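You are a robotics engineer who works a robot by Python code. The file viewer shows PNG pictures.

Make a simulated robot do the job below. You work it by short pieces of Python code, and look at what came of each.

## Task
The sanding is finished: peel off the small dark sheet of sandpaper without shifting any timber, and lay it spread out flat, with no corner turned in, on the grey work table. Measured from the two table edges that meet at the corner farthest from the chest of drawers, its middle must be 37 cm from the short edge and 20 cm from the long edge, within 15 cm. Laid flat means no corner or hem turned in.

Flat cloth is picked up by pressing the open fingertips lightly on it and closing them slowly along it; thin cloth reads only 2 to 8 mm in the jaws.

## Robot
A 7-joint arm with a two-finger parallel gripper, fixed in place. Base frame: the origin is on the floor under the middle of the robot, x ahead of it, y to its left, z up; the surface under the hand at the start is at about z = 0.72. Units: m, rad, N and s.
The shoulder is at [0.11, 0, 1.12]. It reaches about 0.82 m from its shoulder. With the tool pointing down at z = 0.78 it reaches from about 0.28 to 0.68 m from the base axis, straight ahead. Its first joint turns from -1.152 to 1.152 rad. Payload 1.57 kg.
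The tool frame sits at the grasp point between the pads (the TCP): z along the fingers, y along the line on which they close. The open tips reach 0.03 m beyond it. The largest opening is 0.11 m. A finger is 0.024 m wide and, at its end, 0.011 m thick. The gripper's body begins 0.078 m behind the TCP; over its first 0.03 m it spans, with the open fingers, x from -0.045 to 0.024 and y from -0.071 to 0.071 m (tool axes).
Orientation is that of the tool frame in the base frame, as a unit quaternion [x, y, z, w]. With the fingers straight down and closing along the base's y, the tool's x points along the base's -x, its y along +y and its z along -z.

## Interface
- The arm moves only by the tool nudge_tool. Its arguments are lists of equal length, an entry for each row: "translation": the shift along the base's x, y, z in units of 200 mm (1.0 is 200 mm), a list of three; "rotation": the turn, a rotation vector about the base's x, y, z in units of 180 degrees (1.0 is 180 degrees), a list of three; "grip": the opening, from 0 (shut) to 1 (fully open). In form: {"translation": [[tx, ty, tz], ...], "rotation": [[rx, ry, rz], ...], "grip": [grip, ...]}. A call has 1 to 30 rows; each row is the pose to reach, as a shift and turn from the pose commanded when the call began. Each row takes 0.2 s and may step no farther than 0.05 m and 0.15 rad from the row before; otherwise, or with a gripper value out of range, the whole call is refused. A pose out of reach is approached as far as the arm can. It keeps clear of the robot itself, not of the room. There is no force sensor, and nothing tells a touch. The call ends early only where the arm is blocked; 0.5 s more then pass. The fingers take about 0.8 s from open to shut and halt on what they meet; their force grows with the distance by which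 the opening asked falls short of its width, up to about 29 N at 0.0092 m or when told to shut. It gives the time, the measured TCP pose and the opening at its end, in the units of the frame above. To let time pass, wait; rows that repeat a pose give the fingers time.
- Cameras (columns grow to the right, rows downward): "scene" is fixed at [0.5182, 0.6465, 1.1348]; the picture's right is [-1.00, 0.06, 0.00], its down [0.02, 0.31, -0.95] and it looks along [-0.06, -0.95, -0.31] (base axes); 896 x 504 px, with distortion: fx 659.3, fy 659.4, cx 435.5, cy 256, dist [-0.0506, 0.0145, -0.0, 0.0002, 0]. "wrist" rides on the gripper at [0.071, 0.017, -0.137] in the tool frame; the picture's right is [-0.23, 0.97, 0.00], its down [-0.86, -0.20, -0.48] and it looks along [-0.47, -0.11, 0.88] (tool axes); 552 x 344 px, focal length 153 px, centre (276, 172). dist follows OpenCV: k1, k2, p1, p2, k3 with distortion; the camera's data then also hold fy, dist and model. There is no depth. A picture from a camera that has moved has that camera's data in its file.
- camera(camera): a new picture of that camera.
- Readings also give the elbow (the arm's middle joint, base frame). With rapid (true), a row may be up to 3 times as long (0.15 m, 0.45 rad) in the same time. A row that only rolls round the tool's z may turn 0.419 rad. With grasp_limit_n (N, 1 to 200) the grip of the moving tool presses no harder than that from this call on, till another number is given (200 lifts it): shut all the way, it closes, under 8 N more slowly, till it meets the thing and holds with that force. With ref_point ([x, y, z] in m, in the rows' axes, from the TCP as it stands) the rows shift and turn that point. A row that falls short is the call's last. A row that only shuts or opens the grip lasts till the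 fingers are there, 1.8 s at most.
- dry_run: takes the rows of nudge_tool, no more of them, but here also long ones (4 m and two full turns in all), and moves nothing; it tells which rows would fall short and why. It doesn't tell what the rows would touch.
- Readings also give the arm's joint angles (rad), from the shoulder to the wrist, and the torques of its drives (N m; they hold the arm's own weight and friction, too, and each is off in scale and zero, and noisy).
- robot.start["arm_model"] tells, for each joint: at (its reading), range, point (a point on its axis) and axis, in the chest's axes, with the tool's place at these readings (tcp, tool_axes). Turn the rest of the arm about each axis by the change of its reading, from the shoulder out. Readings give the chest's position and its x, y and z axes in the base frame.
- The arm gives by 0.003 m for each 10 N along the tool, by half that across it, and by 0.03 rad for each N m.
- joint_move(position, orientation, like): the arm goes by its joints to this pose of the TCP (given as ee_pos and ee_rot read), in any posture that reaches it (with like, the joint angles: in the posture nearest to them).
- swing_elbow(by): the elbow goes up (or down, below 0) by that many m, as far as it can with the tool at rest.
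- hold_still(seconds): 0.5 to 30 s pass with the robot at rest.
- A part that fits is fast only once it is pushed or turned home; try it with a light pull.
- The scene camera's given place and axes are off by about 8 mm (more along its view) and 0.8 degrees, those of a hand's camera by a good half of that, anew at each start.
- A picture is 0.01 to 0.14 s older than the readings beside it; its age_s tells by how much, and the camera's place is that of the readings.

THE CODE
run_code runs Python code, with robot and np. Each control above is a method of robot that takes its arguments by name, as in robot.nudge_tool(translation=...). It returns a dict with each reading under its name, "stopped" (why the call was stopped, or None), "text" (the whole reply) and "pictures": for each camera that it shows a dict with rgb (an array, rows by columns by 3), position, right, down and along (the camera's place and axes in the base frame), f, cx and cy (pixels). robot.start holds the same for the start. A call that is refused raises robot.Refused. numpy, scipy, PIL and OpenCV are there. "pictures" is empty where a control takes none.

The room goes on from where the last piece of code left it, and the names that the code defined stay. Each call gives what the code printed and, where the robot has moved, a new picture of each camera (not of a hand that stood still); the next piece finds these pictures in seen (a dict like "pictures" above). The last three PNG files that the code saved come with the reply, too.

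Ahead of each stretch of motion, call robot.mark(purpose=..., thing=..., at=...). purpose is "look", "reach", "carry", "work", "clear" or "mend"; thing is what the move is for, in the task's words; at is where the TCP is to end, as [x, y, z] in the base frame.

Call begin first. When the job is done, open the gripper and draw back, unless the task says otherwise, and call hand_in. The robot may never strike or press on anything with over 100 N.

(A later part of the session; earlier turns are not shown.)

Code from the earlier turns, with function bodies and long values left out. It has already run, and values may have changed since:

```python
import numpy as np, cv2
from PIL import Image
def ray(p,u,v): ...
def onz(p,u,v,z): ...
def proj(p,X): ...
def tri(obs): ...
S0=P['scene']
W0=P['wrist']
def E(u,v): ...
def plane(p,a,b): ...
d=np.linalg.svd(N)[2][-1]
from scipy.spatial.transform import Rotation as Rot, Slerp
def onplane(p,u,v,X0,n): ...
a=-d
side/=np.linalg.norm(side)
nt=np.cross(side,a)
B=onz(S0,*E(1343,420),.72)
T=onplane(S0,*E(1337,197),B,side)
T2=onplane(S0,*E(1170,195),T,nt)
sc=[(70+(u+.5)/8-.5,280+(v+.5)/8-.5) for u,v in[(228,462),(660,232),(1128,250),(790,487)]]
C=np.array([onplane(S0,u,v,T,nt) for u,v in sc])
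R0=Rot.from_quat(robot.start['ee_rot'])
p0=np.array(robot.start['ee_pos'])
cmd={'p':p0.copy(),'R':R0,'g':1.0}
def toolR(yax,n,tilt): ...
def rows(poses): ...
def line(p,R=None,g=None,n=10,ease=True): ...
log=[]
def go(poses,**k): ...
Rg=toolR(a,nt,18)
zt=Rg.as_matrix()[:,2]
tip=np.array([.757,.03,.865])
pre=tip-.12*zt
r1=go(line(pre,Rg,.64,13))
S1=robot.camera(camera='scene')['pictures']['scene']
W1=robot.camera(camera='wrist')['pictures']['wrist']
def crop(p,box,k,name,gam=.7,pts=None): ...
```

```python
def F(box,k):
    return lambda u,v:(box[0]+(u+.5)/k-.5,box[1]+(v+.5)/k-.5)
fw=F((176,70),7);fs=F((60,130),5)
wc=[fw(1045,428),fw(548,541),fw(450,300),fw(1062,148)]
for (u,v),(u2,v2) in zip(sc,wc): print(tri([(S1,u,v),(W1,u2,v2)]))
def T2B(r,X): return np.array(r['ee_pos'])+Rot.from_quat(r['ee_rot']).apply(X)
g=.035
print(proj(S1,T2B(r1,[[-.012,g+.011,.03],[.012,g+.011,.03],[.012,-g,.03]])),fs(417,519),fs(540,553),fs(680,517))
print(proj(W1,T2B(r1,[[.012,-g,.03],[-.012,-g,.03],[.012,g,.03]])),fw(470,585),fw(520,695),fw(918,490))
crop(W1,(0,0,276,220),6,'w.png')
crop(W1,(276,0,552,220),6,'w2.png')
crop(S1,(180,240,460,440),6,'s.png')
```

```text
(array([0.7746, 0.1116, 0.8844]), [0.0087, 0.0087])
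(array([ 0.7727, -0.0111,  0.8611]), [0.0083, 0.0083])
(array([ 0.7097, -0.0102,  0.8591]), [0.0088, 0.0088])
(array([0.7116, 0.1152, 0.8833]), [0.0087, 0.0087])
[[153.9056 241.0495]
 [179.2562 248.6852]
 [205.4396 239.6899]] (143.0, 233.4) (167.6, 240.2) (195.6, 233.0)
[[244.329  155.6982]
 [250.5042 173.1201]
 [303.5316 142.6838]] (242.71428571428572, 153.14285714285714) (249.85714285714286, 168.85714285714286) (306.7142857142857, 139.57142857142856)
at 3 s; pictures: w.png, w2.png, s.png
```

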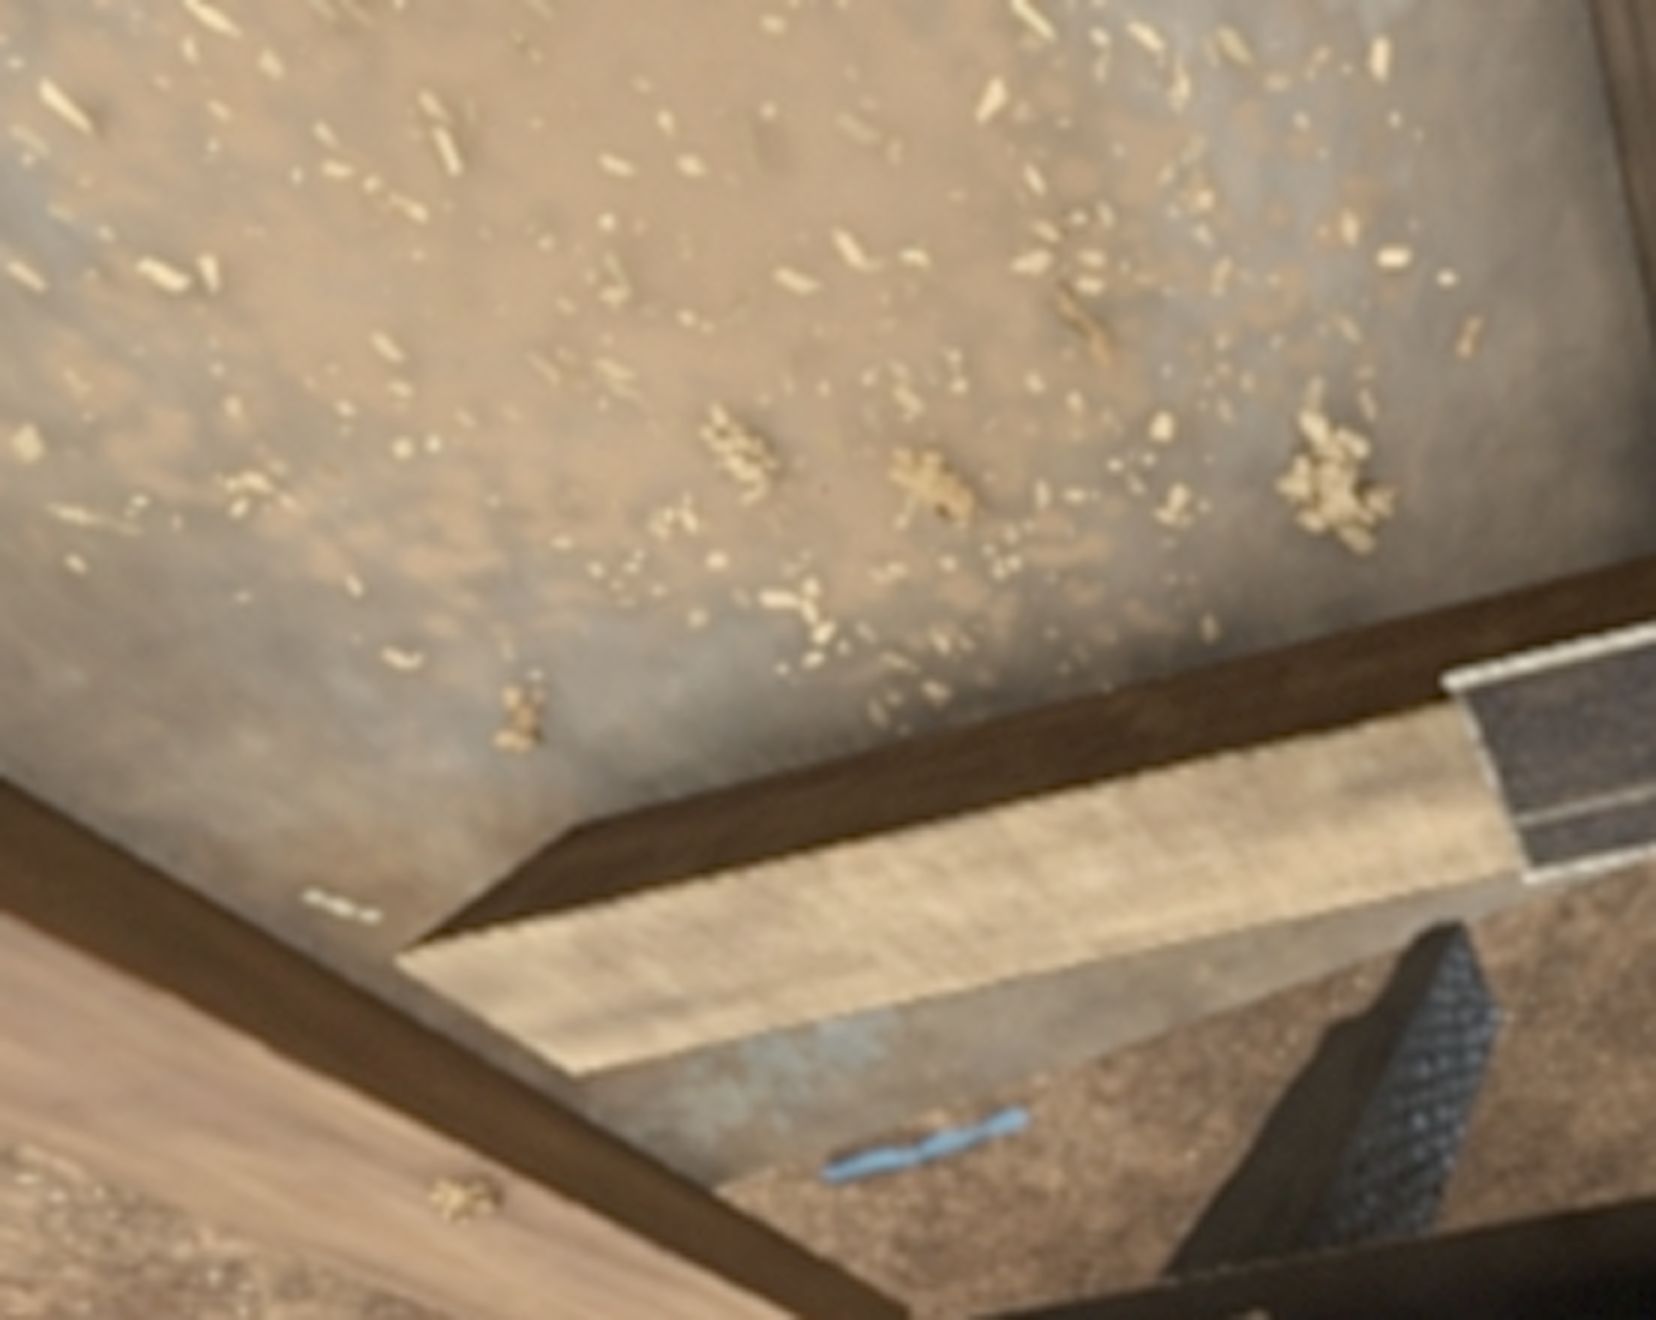

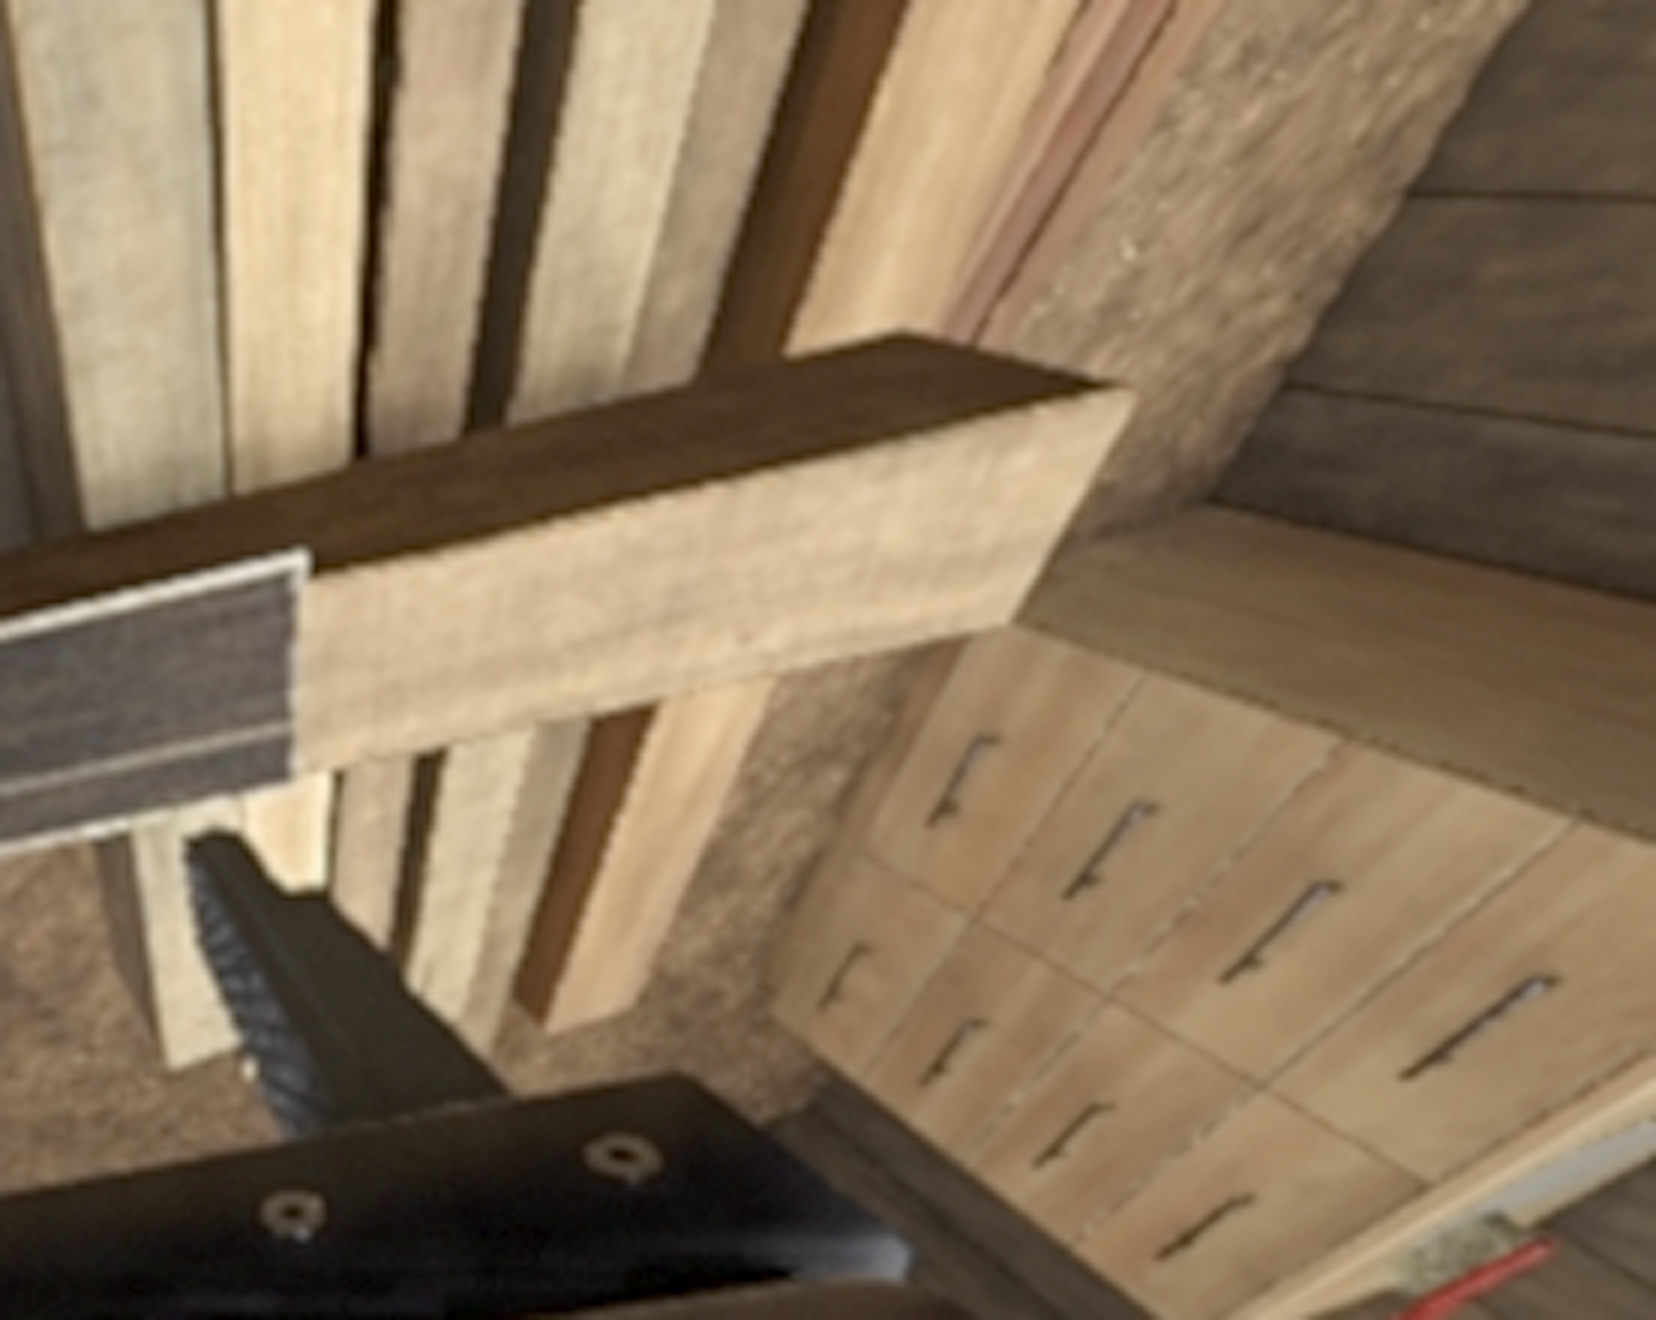

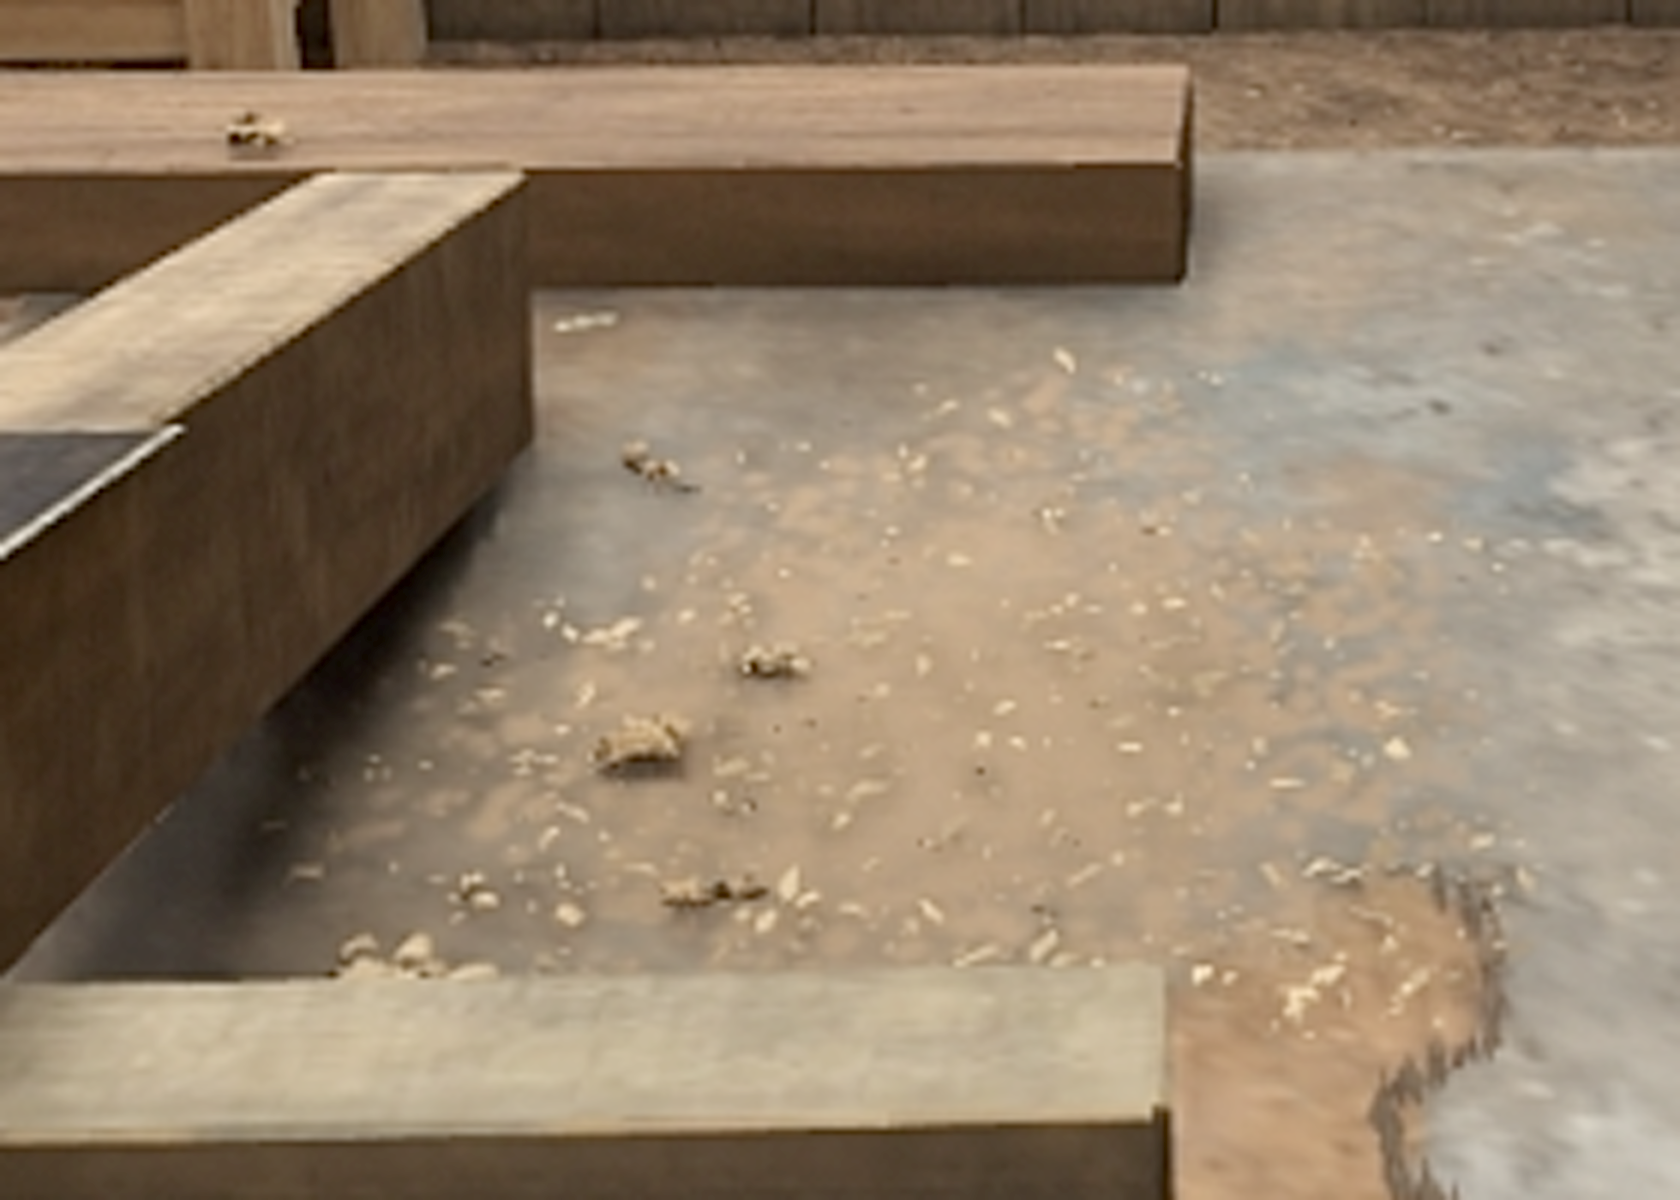

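```python
from scipy.optimize import least_squares
r0=robot.start
f1=F((0,0),6);f2=F((276,0),6);f3=F((180,240),6);f0=F((280,100),10);fx2=F((0,0),2);fx3=F((0,0),3);f4=F((300,380),6)
views={'S':(S1,None),'W0':(W0,r0),'W1':(W1,r1)}
pts={
's0':[('S',sc[0]),('W1',wc[0])],'s1':[('S',sc[1]),('W1',wc[1])],'s2':[('S',sc[2]),('W1',wc[2])],'s3':[('S',sc[3]),('W1',wc[3])],
'tT':[('S',f3(526,174)),('W1',f1(394,961))],'tT2':[('S',f3(322,173)),('W1',f1(577,1078))],'tB':[('S',f3(533,442)),('W1',f1(577,826))],
'tH':[('S',E(250,942)),('W1',f2(1136,386))],
'chipA':[('S',f3(586,321)),('W1',f1(342,905))],'chipB':[('S',f3(257,132)),('W1',f1(463,1197))],
'chipC':[('S',f3(772,662)),('W1',f1(738,450))],'chipD':[('S',f3(640,742)),('W1',f1(932,484))],'chipE':[('S',f3(568,913)),('W1',f1(1162,427))],
'chipF':[('S',f3(1064,359)),('W1',f1(26,442))],
'corner':[('S',fx2(1074,527)),('W0',fx3(268,330))],
'a1':[('S',f4(444,127)),('W0',f0(345,657))],'a2':[('S',f4(446,275)),('W0',f0(503,618))],
'b2':[('S',f4(1070,620)),('W0',f0(667,268))],
'd1':[('S',f3(1185,283)),('W0',fx3(533,560))],
}
ontable=['tB','chipA','chipE','chipF','corner','d1']
known=[('S',T2B(r1,[-.0115,g+.011,.03]),fs(417,519)),('S',T2B(r1,[.0115,g+.011,.03]),fs(540,553)),('S',T2B(r1,[.0115,-g,.03]),fs(680,517)),
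('S',T2B(r0,[-.0115,.066,.03]),fx2(1067,276)),('S',T2B(r0,[.0115,.066,.03]),fx2(1120,278)),('S',T2B(r0,[-.0115,-.055,.03]),fx2(1021,246)),
('W1',T2B(r1,[.0115,-g,.03]),fw(470,585)),('W1',T2B(r1,[-.0115,-g,.03]),fw(520,695)),('W1',T2B(r1,[.0115,g,.03]),fw(918,490)),
('W0',T2B(r0,[.0115,-.055,.03]),fx3(683,472)),('W0',T2B(r0,[-.0115,-.055,.03]),fx3(702,520)),('W0',T2B(r0,[.0115,.055,.03]),f0(458,355))]
def fix(p,x):
    M=np.stack([p['right'],p['down'],p['along']],1);q=dict(p)
    q['position']=p['position']+M@x[:3];M2=M@Rot.from_rotvec(x[3:6]).as_matrix()
    q['right'],q['down'],q['along']=M2.T;return q
def solve():
    names=list(pts)
    X0=np.array([tri([(views[v][0],*uv) for v,uv in pts[n]])[0] for n in names])
    def res(x):
        V={k:fix(p,x[:6] if k=='S' else x[6:12]) for k,(p,_) in views.items()}
        X=x[13:].reshape(-1,3);o=[]
        for n,Xi in zip(names,X):
            for v,uv in pts[n]: o+=list((proj(V[v],Xi)[0]-uv)/.7)
            if n in ontable:o.append((Xi[2]-x[12])/.0015)
        for v,Xi,uv in known:o+=list((proj(V[v],Xi)[0]-uv)/1.0)
        o+=list(x[:6]/[.006,.006,.01,.01,.01,.01])+list(x[6:12]/[.003,.003,.005,.006,.006,.006])+[(x[12]-.72)/.01]
        return np.array(o)
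    sol=least_squares(res,np.r_[np.zeros(12),.72,X0.ravel()],loss='soft_l1',x_scale=.01)
    cov=np.linalg.inv(sol.jac.T@sol.jac);sd=np.sqrt(np.diag(cov))
    print(sol.x[:6],sol.x[6:12],sol.x[12],sd[12],'cost',sol.cost)
    print(np.round(sol.fun,1))
    XX=dict(zip(names,sol.x[13:].reshape(-1,3)))
    for i,n in enumerate(names):print(n,XX[n],sd[13+3*i:16+3*i])
    return sol.x,XX
cal,XX=solve()
C=np.array([XX['s%d'%i] for i in range(4)]);print(C.mean(0))
a=XX['tH']-XX['tT'];a/=np.linalg.norm(a);side=np.cross(a,[0,0,1]);side/=np.linalg.norm(side);nt=np.cross(side,a)
print(a,nt);print((C-XX['tT'])@side,(C-XX['tT'])@nt,(C-XX['tT'])@a,(XX['tT2']-XX['tT'])@side,(XX['tT2']-XX['tT'])@nt)
```

```text
[ 0.0108  0.005  -0.003  -0.0018  0.0013 -0.0056] [ 0.0009  0.0032  0.0049 -0.0018 -0.0033 -0.0027] 0.7169804962618477 0.002509575136584515 cost 39.55013380422021
[  0.3   0.2   0.3   0.7  -0.2  -0.1  -0.2  -0.4   0.1   0.    0.1   0.1
   0.2   0.1   0.1   0.3  -0.2  -0.   -0.1  -0.2  -0.1  -0.   -0.1  -0.1
  -0.   -0.3   0.1  -0.2  -0.2  -0.   -0.   -0.   -0.    0.3   0.1   0.1
   0.3   0.1   0.7   0.2   0.4   0.9  -1.    0.1  -0.3  -0.6   0.6  -0.
   0.3   0.5  -0.    0.   -0.   -0.    0.  -15.   13.3  -0.6  -0.2   0.6
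   0.5  -0.6   0.3   0.5  -0.4   0.    0.   -0.    0.1   0.2   0.1  -0.
   0.9  -0.1  -0.    0.   -0.3  -0.3  -0.2   0.   -0.9  -0.    0.4  -0.4
  -0.1   0.3  -0.7  -0.7   0.4   0.7  -0.7  -0.3   0.5  -0.5   0.6  -0.7
  -0.4   1.   -2.6  -0.5   1.2  -0.7   1.8   0.2  -1.    0.1   1.8   0.8
  -0.3  -0.2   0.1  -0.6   0.3   1.1   1.   -0.3  -0.5  -0.5  -0.3]
s0 [0.7737 0.1092 0.8791] [0.0011 0.0015 0.0012]
s1 [ 0.7714 -0.0133  0.8554] [0.0012 0.0016 0.0013]
s2 [ 0.7089 -0.0128  0.8518] [0.001  0.0014 0.0013]
s3 [0.7106 0.1135 0.8772] [0.0009 0.0014 0.0011]
tT [ 0.7118 -0.3367  0.7861] [0.0024 0.0053 0.0033]
tT2 [ 0.7654 -0.3397  0.7861] [0.0028 0.0053 0.0033]
tB [ 0.7123 -0.322   0.7166] [0.0023 0.0041 0.0028]
tH [0.723  0.2911 0.9096] [0.0014 0.002  0.0015]
chipA [ 0.712  -0.4066  0.7171] [0.0026 0.0051 0.0029]
chipB [ 0.8116 -0.4531  0.7593] [0.0043 0.0087 0.0045]
chipC [ 0.6338 -0.1858  0.7178] [0.0017 0.003  0.0025]
chipD [ 0.6563 -0.1441  0.7194] [0.0016 0.0026 0.0023]
chipE [ 0.661  -0.0736  0.717 ] [0.0013 0.002  0.0021]
chipF [ 0.5898 -0.3313  0.7179] [0.0022 0.0042 0.0032]
corner [ 0.2354 -0.5476  0.7164] [0.0034 0.006  0.003 ]
a1 [0.5324 0.0828 0.7939] [0.0009 0.0027 0.0018]
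a2 [0.5307 0.1295 0.7959] [0.001  0.0026 0.0019]
b2 [0.4418 0.1869 0.7734] [0.0011 0.0025 0.0021]
d1 [ 0.5434 -0.431   0.7169] [0.0026 0.0047 0.0027]
[0.7411 0.0492 0.8659]
[0.0175 0.981  0.1931] [-0.0034 -0.193   0.9812]
[ 0.0539  0.0537 -0.0087 -0.0093] [0.005  0.0054 0.002  0.0025] [0.4565 0.3317 0.3304 0.4593] 0.053640513148599404 0.0004207578421809897
at 3 s; pictures: none, as the robot has not moved
```

```python
del pts['chipF'];ontable.remove('chipF')
import io,contextlib
with contextlib.redirect_stdout(io.StringIO()): cal,XX=solve()
C=np.array([XX['s%d'%i] for i in range(4)]);print(C.mean(0),cal[12])
a=XX['tH']-XX['tT'];a/=np.linalg.norm(a);side=np.cross(a,[0,0,1]);side/=np.linalg.norm(side);nt=np.cross(side,a)
T=XX['tT'];al=((C-T)@a).mean()
top=T+a*al+side*.018  # point on the timber's top
print(top,(C-T)@nt)
def tcp_for(pt,R): return pt-R.apply([.0115,0,.03])
for tl in (8,10,12,14):
    Rx=toolR(a,nt,tl)
    print(tl,tcp_for(top,Rx),robot.dry_run(**rows([(tcp_for(top,Rx),Rx,.64),(tcp_for(top,Rx)+[.006,0,0],Rx,.64)]))['text'])
```

```text
[0.7412 0.0492 0.866 ] 0.717735612671565
[0.7366 0.05   0.8626] [0.0049 0.0052 0.0018 0.0023]
8 [0.7437 0.0438 0.8933] would fall short: row 1, 2 (row 1: the arm is stretched; short by 0.021 m and 0.035 rad; no clear posture reaches the last pose from here; it does with the tool turned by [0.0, -0.262, -0.052] rad about the base axes)
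10 [0.7426 0.0438 0.8935] would fall short: row 1, 2 (row 1: the arm is stretched; short by 0.009 m and 0.017 rad; no clear posture reaches the last pose from here; it does with the tool turned by [0.0, -0.262, -0.052] rad about the base axes)
12 [0.7415 0.0438 0.8937] every row is in reach
14 [0.7404 0.0438 0.8939] every row is in reach
at 3 s; pictures: scene, wrist
```

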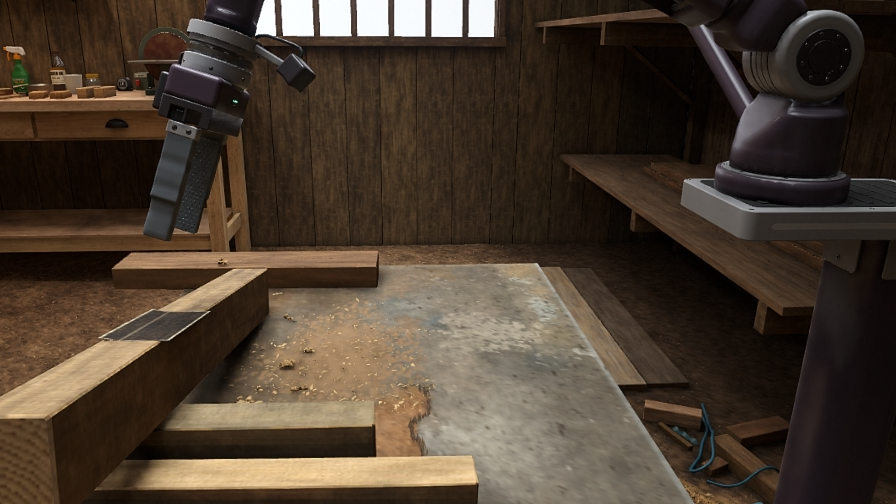

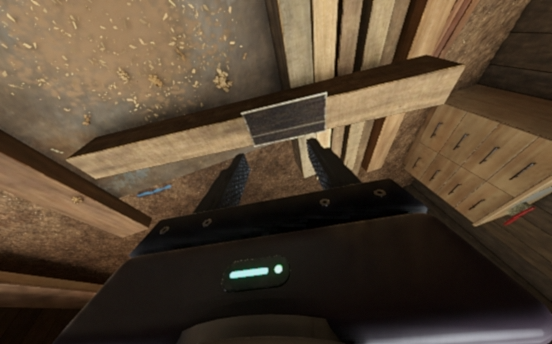

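```python
Rg=toolR(a,nt,15)
pg=tcp_for(top,Rg)
robot.mark(purpose='reach',thing='small dark sheet of sandpaper',at=[float(v) for v in pg])
r2=go(line(pg+nt*.011,Rg,.64,7))
def snap():
    return robot.camera(camera='scene')['pictures']['scene'],robot.camera(camera='wrist')['pictures']['wrist']
S2,W2=snap()
def tips(r):
    h=r['finger_gap']/2
    return T2B(r,[[sx*.0115,sy*(h+dy),.03] for sx in(1,-1) for sy in (1,-1) for dy in (0,.011)])
print((tips(r2)-T)@nt)
crop(fix(W2,cal[6:12]),(196,100,376,220),8,'w.png',pts=C)
crop(fix(S2,cal[:6]),(80,260,240,360),9,'s.png',pts=tips(r2))
```

```text
stop None pos [0.7404, 0.0415, 0.9049] err [ 0.0006 -0.0002  0.0002] rerr [-0.0024 -0.0022 -0.    ] gap 0.0701 
  tq [-0.03, -14.5, 0.44, -4.05, -0.26, -0.26, 0.03] q [-0.016, 1.262, 0.222, 0.682, -0.056, 0.925, 0.127]
[0.0111 0.0111 0.0113 0.0113 0.0171 0.0171 0.0173 0.0173]
at 5 s; pictures: scene, wrist, w.png, s.png
```

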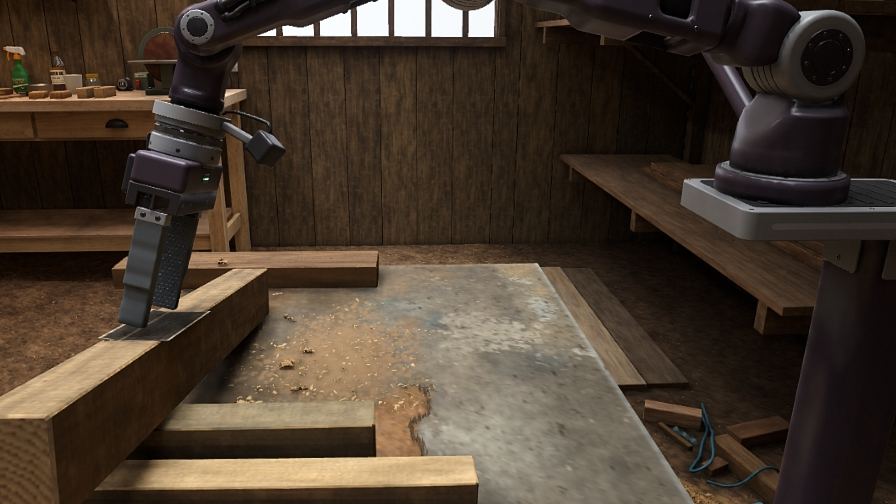

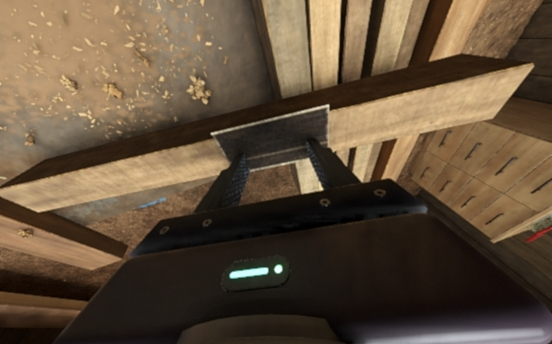

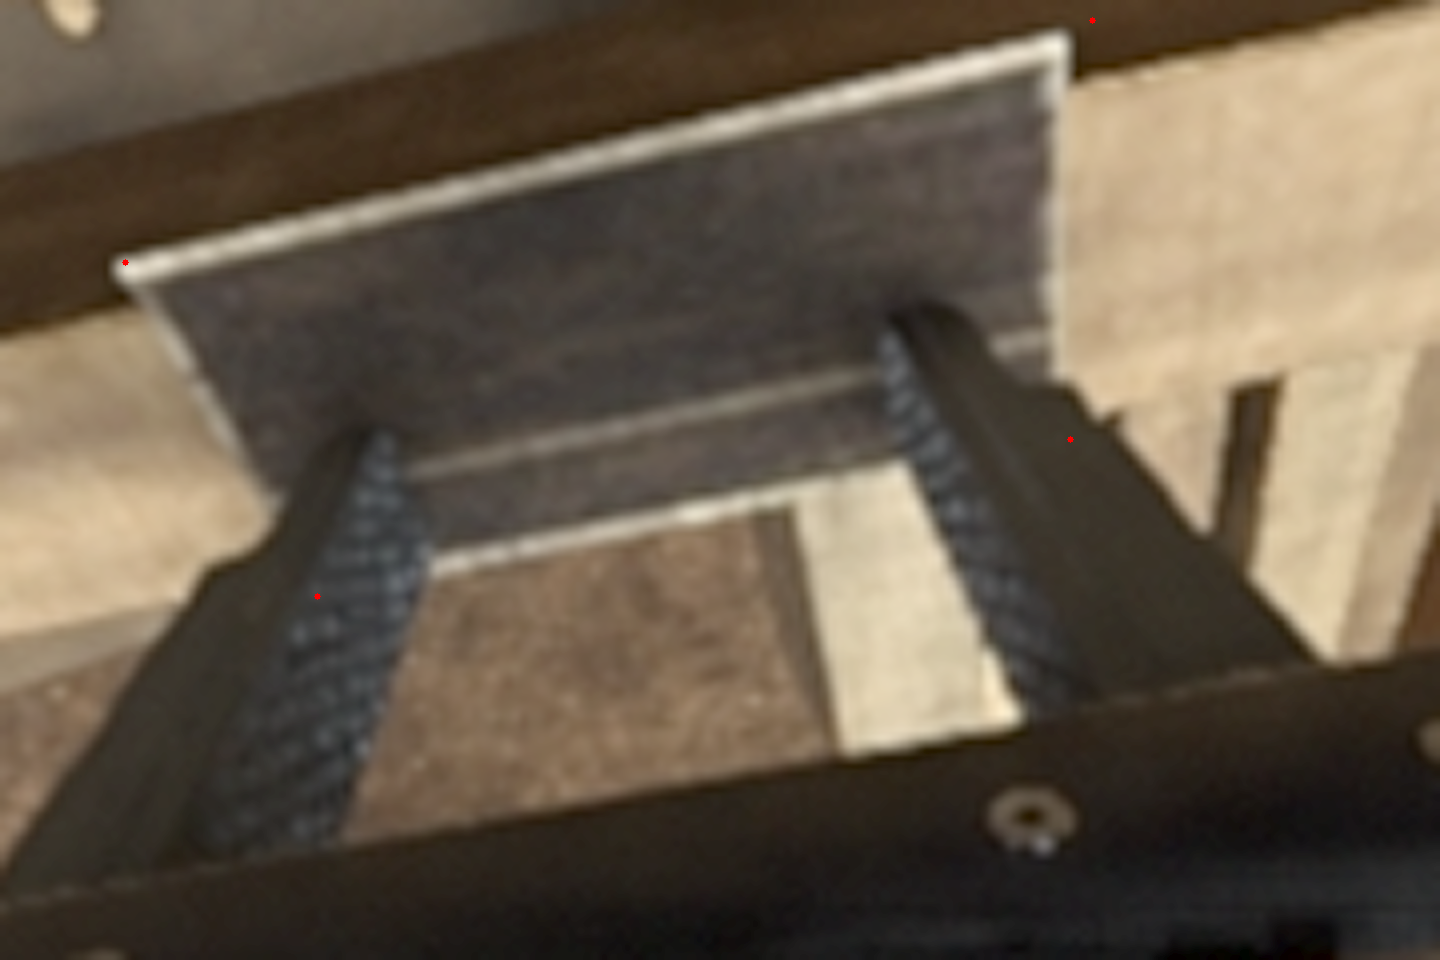

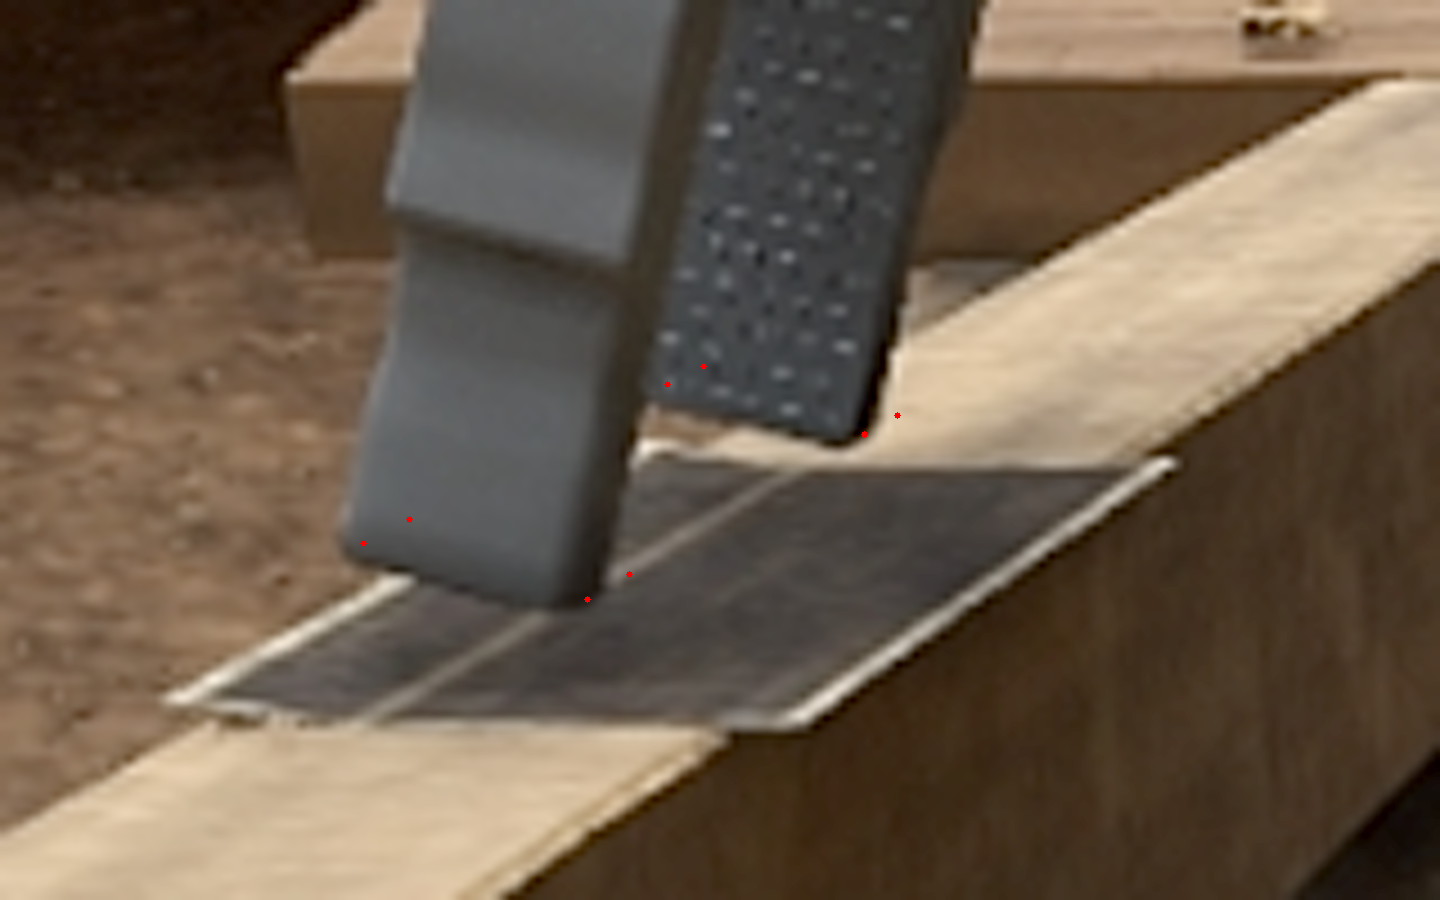

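```python
W2c=fix(W2,cal[6:12])
allp=np.array([XX[n] for n in ['tT','tT2','tB','tH','chipA','chipB','chipC','chipD','chipE']])
crop(W2c,(0,40,240,260),6,'w.png',pts=allp)
crop(W2c,(312,20,552,200),6,'w2.png',pts=allp)
```

```text
at 5 s; pictures: w.png, w2.png
```

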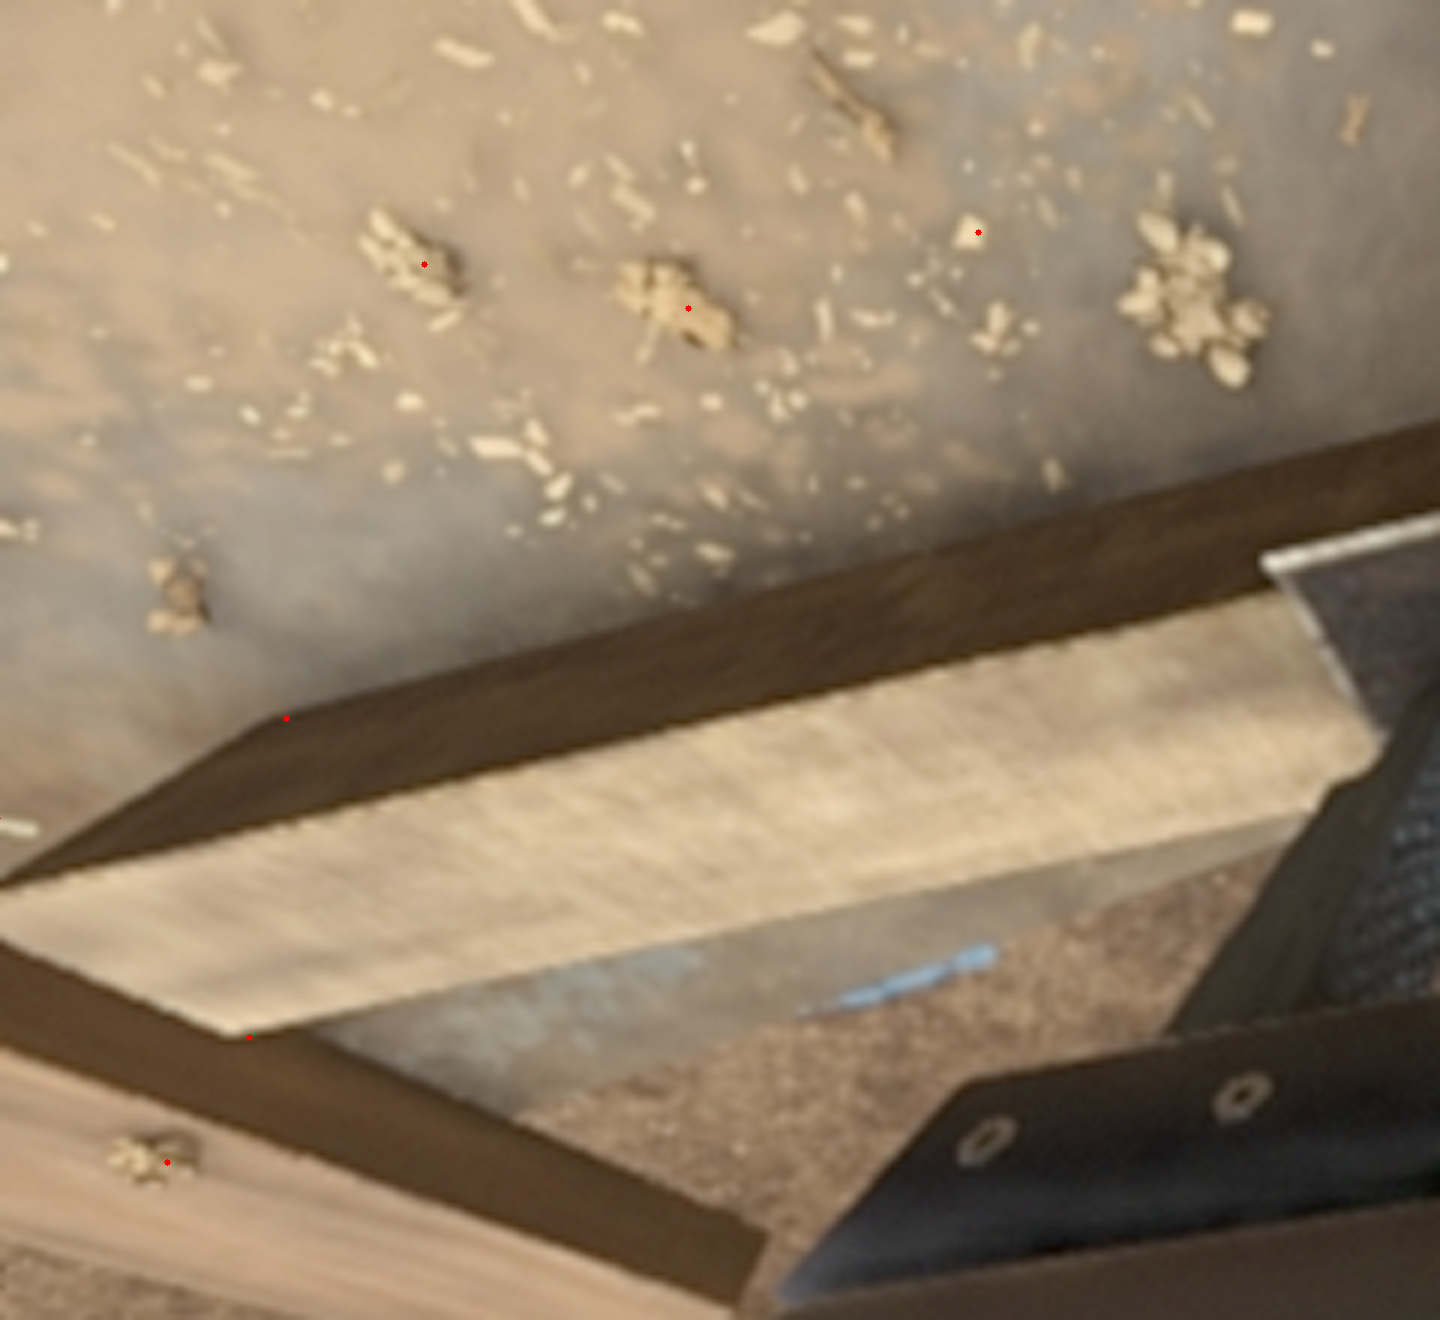

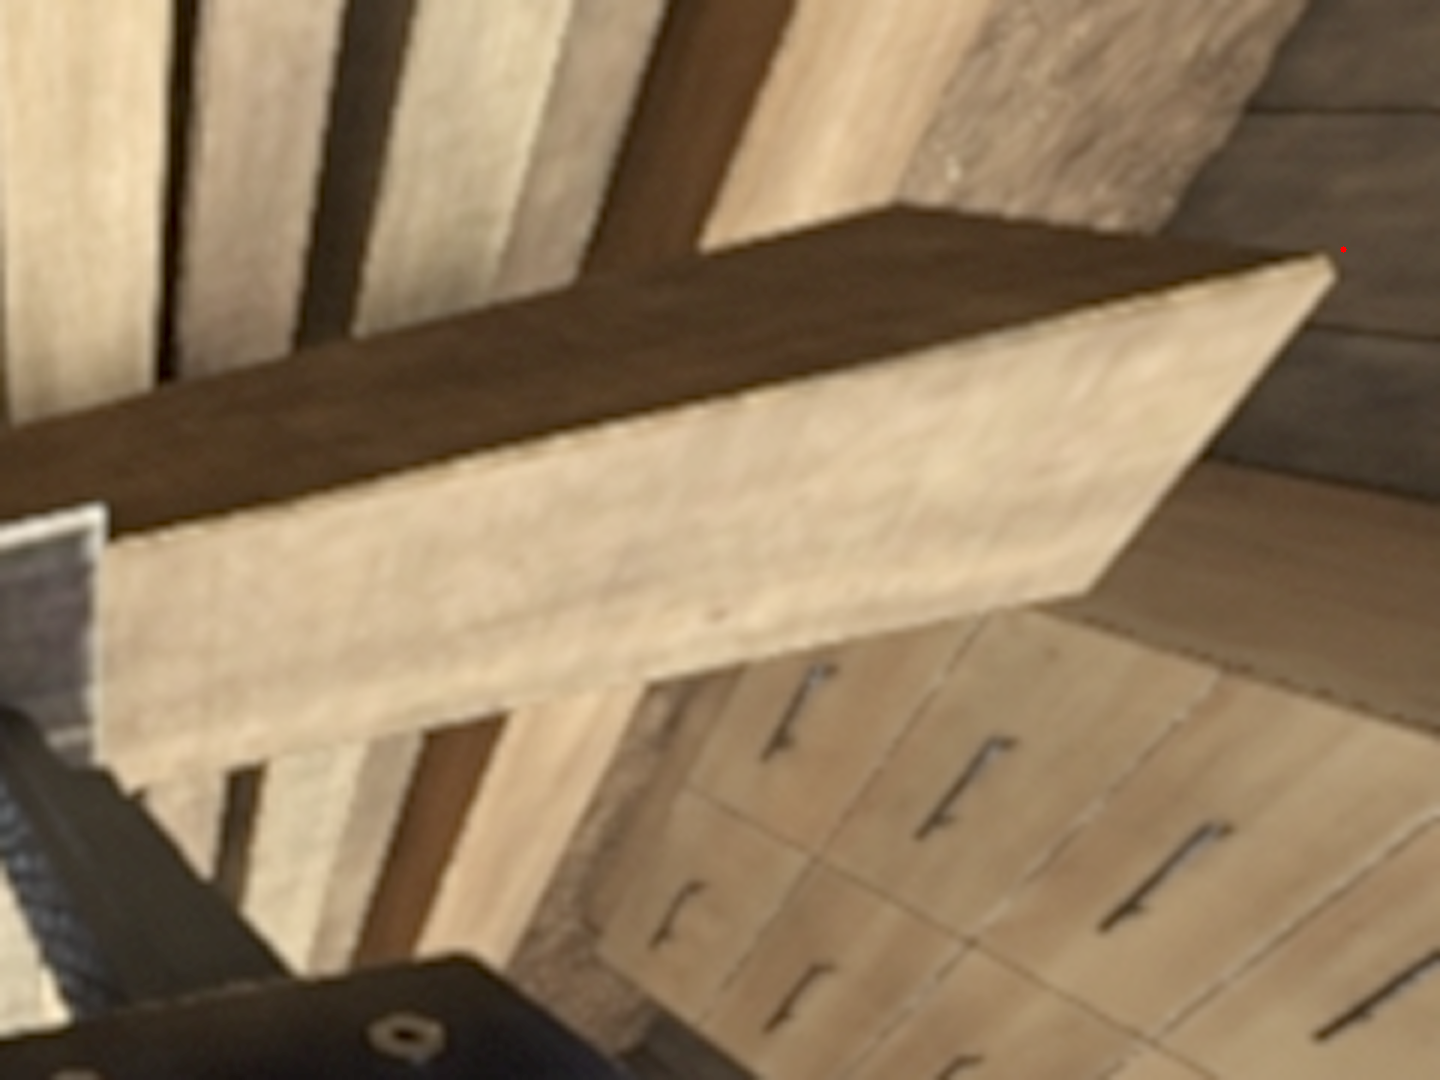

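```python
g1=F((0,40),6);g2=F((312,20),6);g3=F((196,100),8);g4=F((80,260),9)
views['W2']=(W2,r2)
for n,uv in dict(tT2=g1(234,1041),tB=g1(272,716),chipB=g1(150,1160),chipC=g1(412,262),chipD=g1(678,304),chipE=g1(970,233),tH=g2(1338,256),s2=g3(112,264),s3=g3(1072,28)).items(): pts[n].append(('W2',uv))
pts['tH2']=[('W1',f2(1012,624)),('W2',g2(1086,595))]
pts['tHB']=[('W1',f2(905,331)),('W2',g2(900,202))]
known+=[('S',T2B(r2,[-.0115,g+.011,.03]),g4(338,555)),('S',T2B(r2,[.0115,g+.011,.03]),g4(572,614)),('S',T2B(r2,[.0115,-g,.03]),g4(855,449))]
cal,XX=solve()
C=np.array([XX['s%d'%i] for i in range(4)]);print(C.mean(0))
a=XX['tH']-XX['tT'];a/=np.linalg.norm(a);side=np.cross(a,[0,0,1]);side/=np.linalg.norm(side);nt=np.cross(side,a);T=XX['tT']
print(a);print((C-T)@side,(C-T)@nt,(C-T)@a);print((tips(r2)-T)@side,(tips(r2)-T)@nt,(tips(r2)-T)@a)
print((XX['tH2']-T)@side,(XX['tH2']-T)@nt)
```

```text
[ 0.0086  0.0092 -0.0013  0.0054  0.0045 -0.0034] [ 0.0018  0.0023  0.0074 -0.0029 -0.0097 -0.0038] 0.7218945421176588 0.0022349307191833452 cost 23.792545864254805
[ 0.3  0.2  0.3  1.  -0.1 -0.1 -0.1 -0.2 -0.1 -0.1 -0.3 -0.   0.2 -0.1
  0.1  0.1 -1.3  0.8  0.8 -0.3 -0.7 -0.  -0.3 -0.5  0.  -0.4 -0.6 -0.1
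  0.5 -0.2  0.1  0.1 -1.  -0.5  0.7  0.4  0.3 -0.2 -0.1 -0.7  0.4  0.2
 -0.6 -0.2  1.1 -0.3  0.2  0.6  2.1 -0.  -0.2  0.2  0.9  0.5 -1.8 -0.
 -1.1 -1.1  0.3  0.   0.2 -0.1 -0.2 -0.3  0.3  0.3 -0.6 -0.6 -0.5 -0.4
  0.4 -0.3 -0.7  0.3 -0.2  0.1  0.4 -0.2  0.2  0.1 -0.   0.7  0.2  0.1
 -0.   1.4  0.   0.  -0.   0.  -0.2 -0.1 -0.  -0.5  0.  -0.1  1.3  0.1
 -0.7 -0.  -0.1  0.   0.1 -0.4  0.4 -0.7  1.  -1.4  0.5  0.8  0.4 -0.3
 -0.6  0.4  0.1  0.4 -0.3 -0.5  1.5 -1.9 -0.3  0.8 -0.3  1.5  0.7  0.
  0.2  1.8 -0.3  0.7 -0.6  0.1 -0.3  1.4  1.5 -0.1  0.5  0.4 -0.3  0.6
  0.8  1.5 -0.5 -1.6 -0.6  0.2]
s0 [0.7735 0.1073 0.8794] [0.001  0.0014 0.001 ]
s1 [ 0.77   -0.0135  0.8572] [0.0011 0.0015 0.0011]
s2 [ 0.7082 -0.0132  0.8536] [0.0008 0.001  0.0011]
s3 [0.711  0.1106 0.8768] [0.0007 0.001  0.0009]
tT [ 0.7088 -0.3286  0.793 ] [0.0024 0.0045 0.0028]
tT2 [ 0.7611 -0.3321  0.7934] [0.0025 0.0048 0.0028]
tB [ 0.7096 -0.3182  0.7223] [0.0022 0.0037 0.0024]
tH [0.7245 0.2876 0.9076] [0.0013 0.0015 0.0013]
chipA [ 0.7096 -0.4014  0.7228] [0.0026 0.0045 0.0028]
chipB [ 0.8034 -0.4393  0.7693] [0.0037 0.0068 0.0035]
chipC [ 0.6332 -0.1839  0.7225] [0.0016 0.0026 0.0023]
chipD [ 0.6552 -0.1425  0.7238] [0.0014 0.002  0.0019]
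chipE [ 0.6605 -0.0735  0.7208] [0.0012 0.0016 0.0018]
corner [ 0.235  -0.5448  0.7217] [0.0036 0.0053 0.0026]
a1 [0.5327 0.08   0.7937] [0.0009 0.0026 0.0018]
a2 [0.5312 0.1264 0.7952] [0.001  0.0025 0.0018]
b2 [0.4425 0.1838 0.772 ] [0.001  0.0023 0.002 ]
d1 [ 0.5418 -0.4301  0.7219] [0.0026 0.0045 0.0024]
tH2 [0.7839 0.2988 0.9035] [0.004  0.007  0.0034]
tHB [0.729  0.3114 0.8324] [0.0031 0.0088 0.006 ]
[0.7407 0.0478 0.8667]
[0.0249 0.9828 0.1827]
[ 0.0535  0.0532 -0.0087 -0.0089] [0.005  0.0052 0.0019 0.0021] [0.4458 0.3229 0.3211 0.447 ]
[0.0186 0.0186 0.0191 0.0191 0.0408 0.0408 0.0413 0.0413] [0.0105 0.0106 0.01   0.01   0.0165 0.0166 0.016  0.016 ] [0.4202 0.4312 0.3501 0.3391 0.4203 0.4313 0.3502 0.3392]
0.05911393136851856 -0.006355276217004616
at 5 s; pictures: none, as the robot has not moved
```

```python
am=a+np.array([0.0175,0.981,0.1931]);am/=np.linalg.norm(am)
Rg=toolR(am,nt,15)
r=go(line(cmd['p']-nt*.0065,Rg,n=3));base=r['joint torques'][1]
print('h',((tips(r)-T)@nt)[:4])
for i in range(4):
    r=go(line(cmd['p']-nt*.0015,n=1))
    print('h',((tips(r)-T)@nt)[:4])
    if r['joint torques'][1]-base>1.5: break
S3,W3=snap()
crop(W3,(196,100,376,220),8,'w.png')
crop(S3,(80,260,240,360),9,'s.png')
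```

```text
stop None pos [0.7411, 0.0413, 0.8999] err [ 0.0013 -0.0016  0.0016] rerr [-0.0024 -0.0033 -0.0006] gap 0.0701 
  tq [0.12, -11.86, 0.28, -2.85, -0.24, 0.16, -0.02] q [-0.021, 1.267, 0.215, 0.693, -0.056, 0.904, 0.131]
h [0.0055 0.0055 0.0053 0.0053]
stop None pos [0.7414, 0.0415, 0.8998] err [ 0.0016 -0.0016  0.0029] rerr [-0.0004 -0.0033 -0.0003] gap 0.0697 
  tq [-0.55, -10.05, 1.1, -2.97, -0.2, -0.14, 0.0] q [-0.021, 1.271, 0.216, 0.686, -0.056, 0.908, 0.129]
h [0.0054 0.0055 0.0051 0.005 ]
at 6 s; pictures: scene, wrist, w.png, s.png
```

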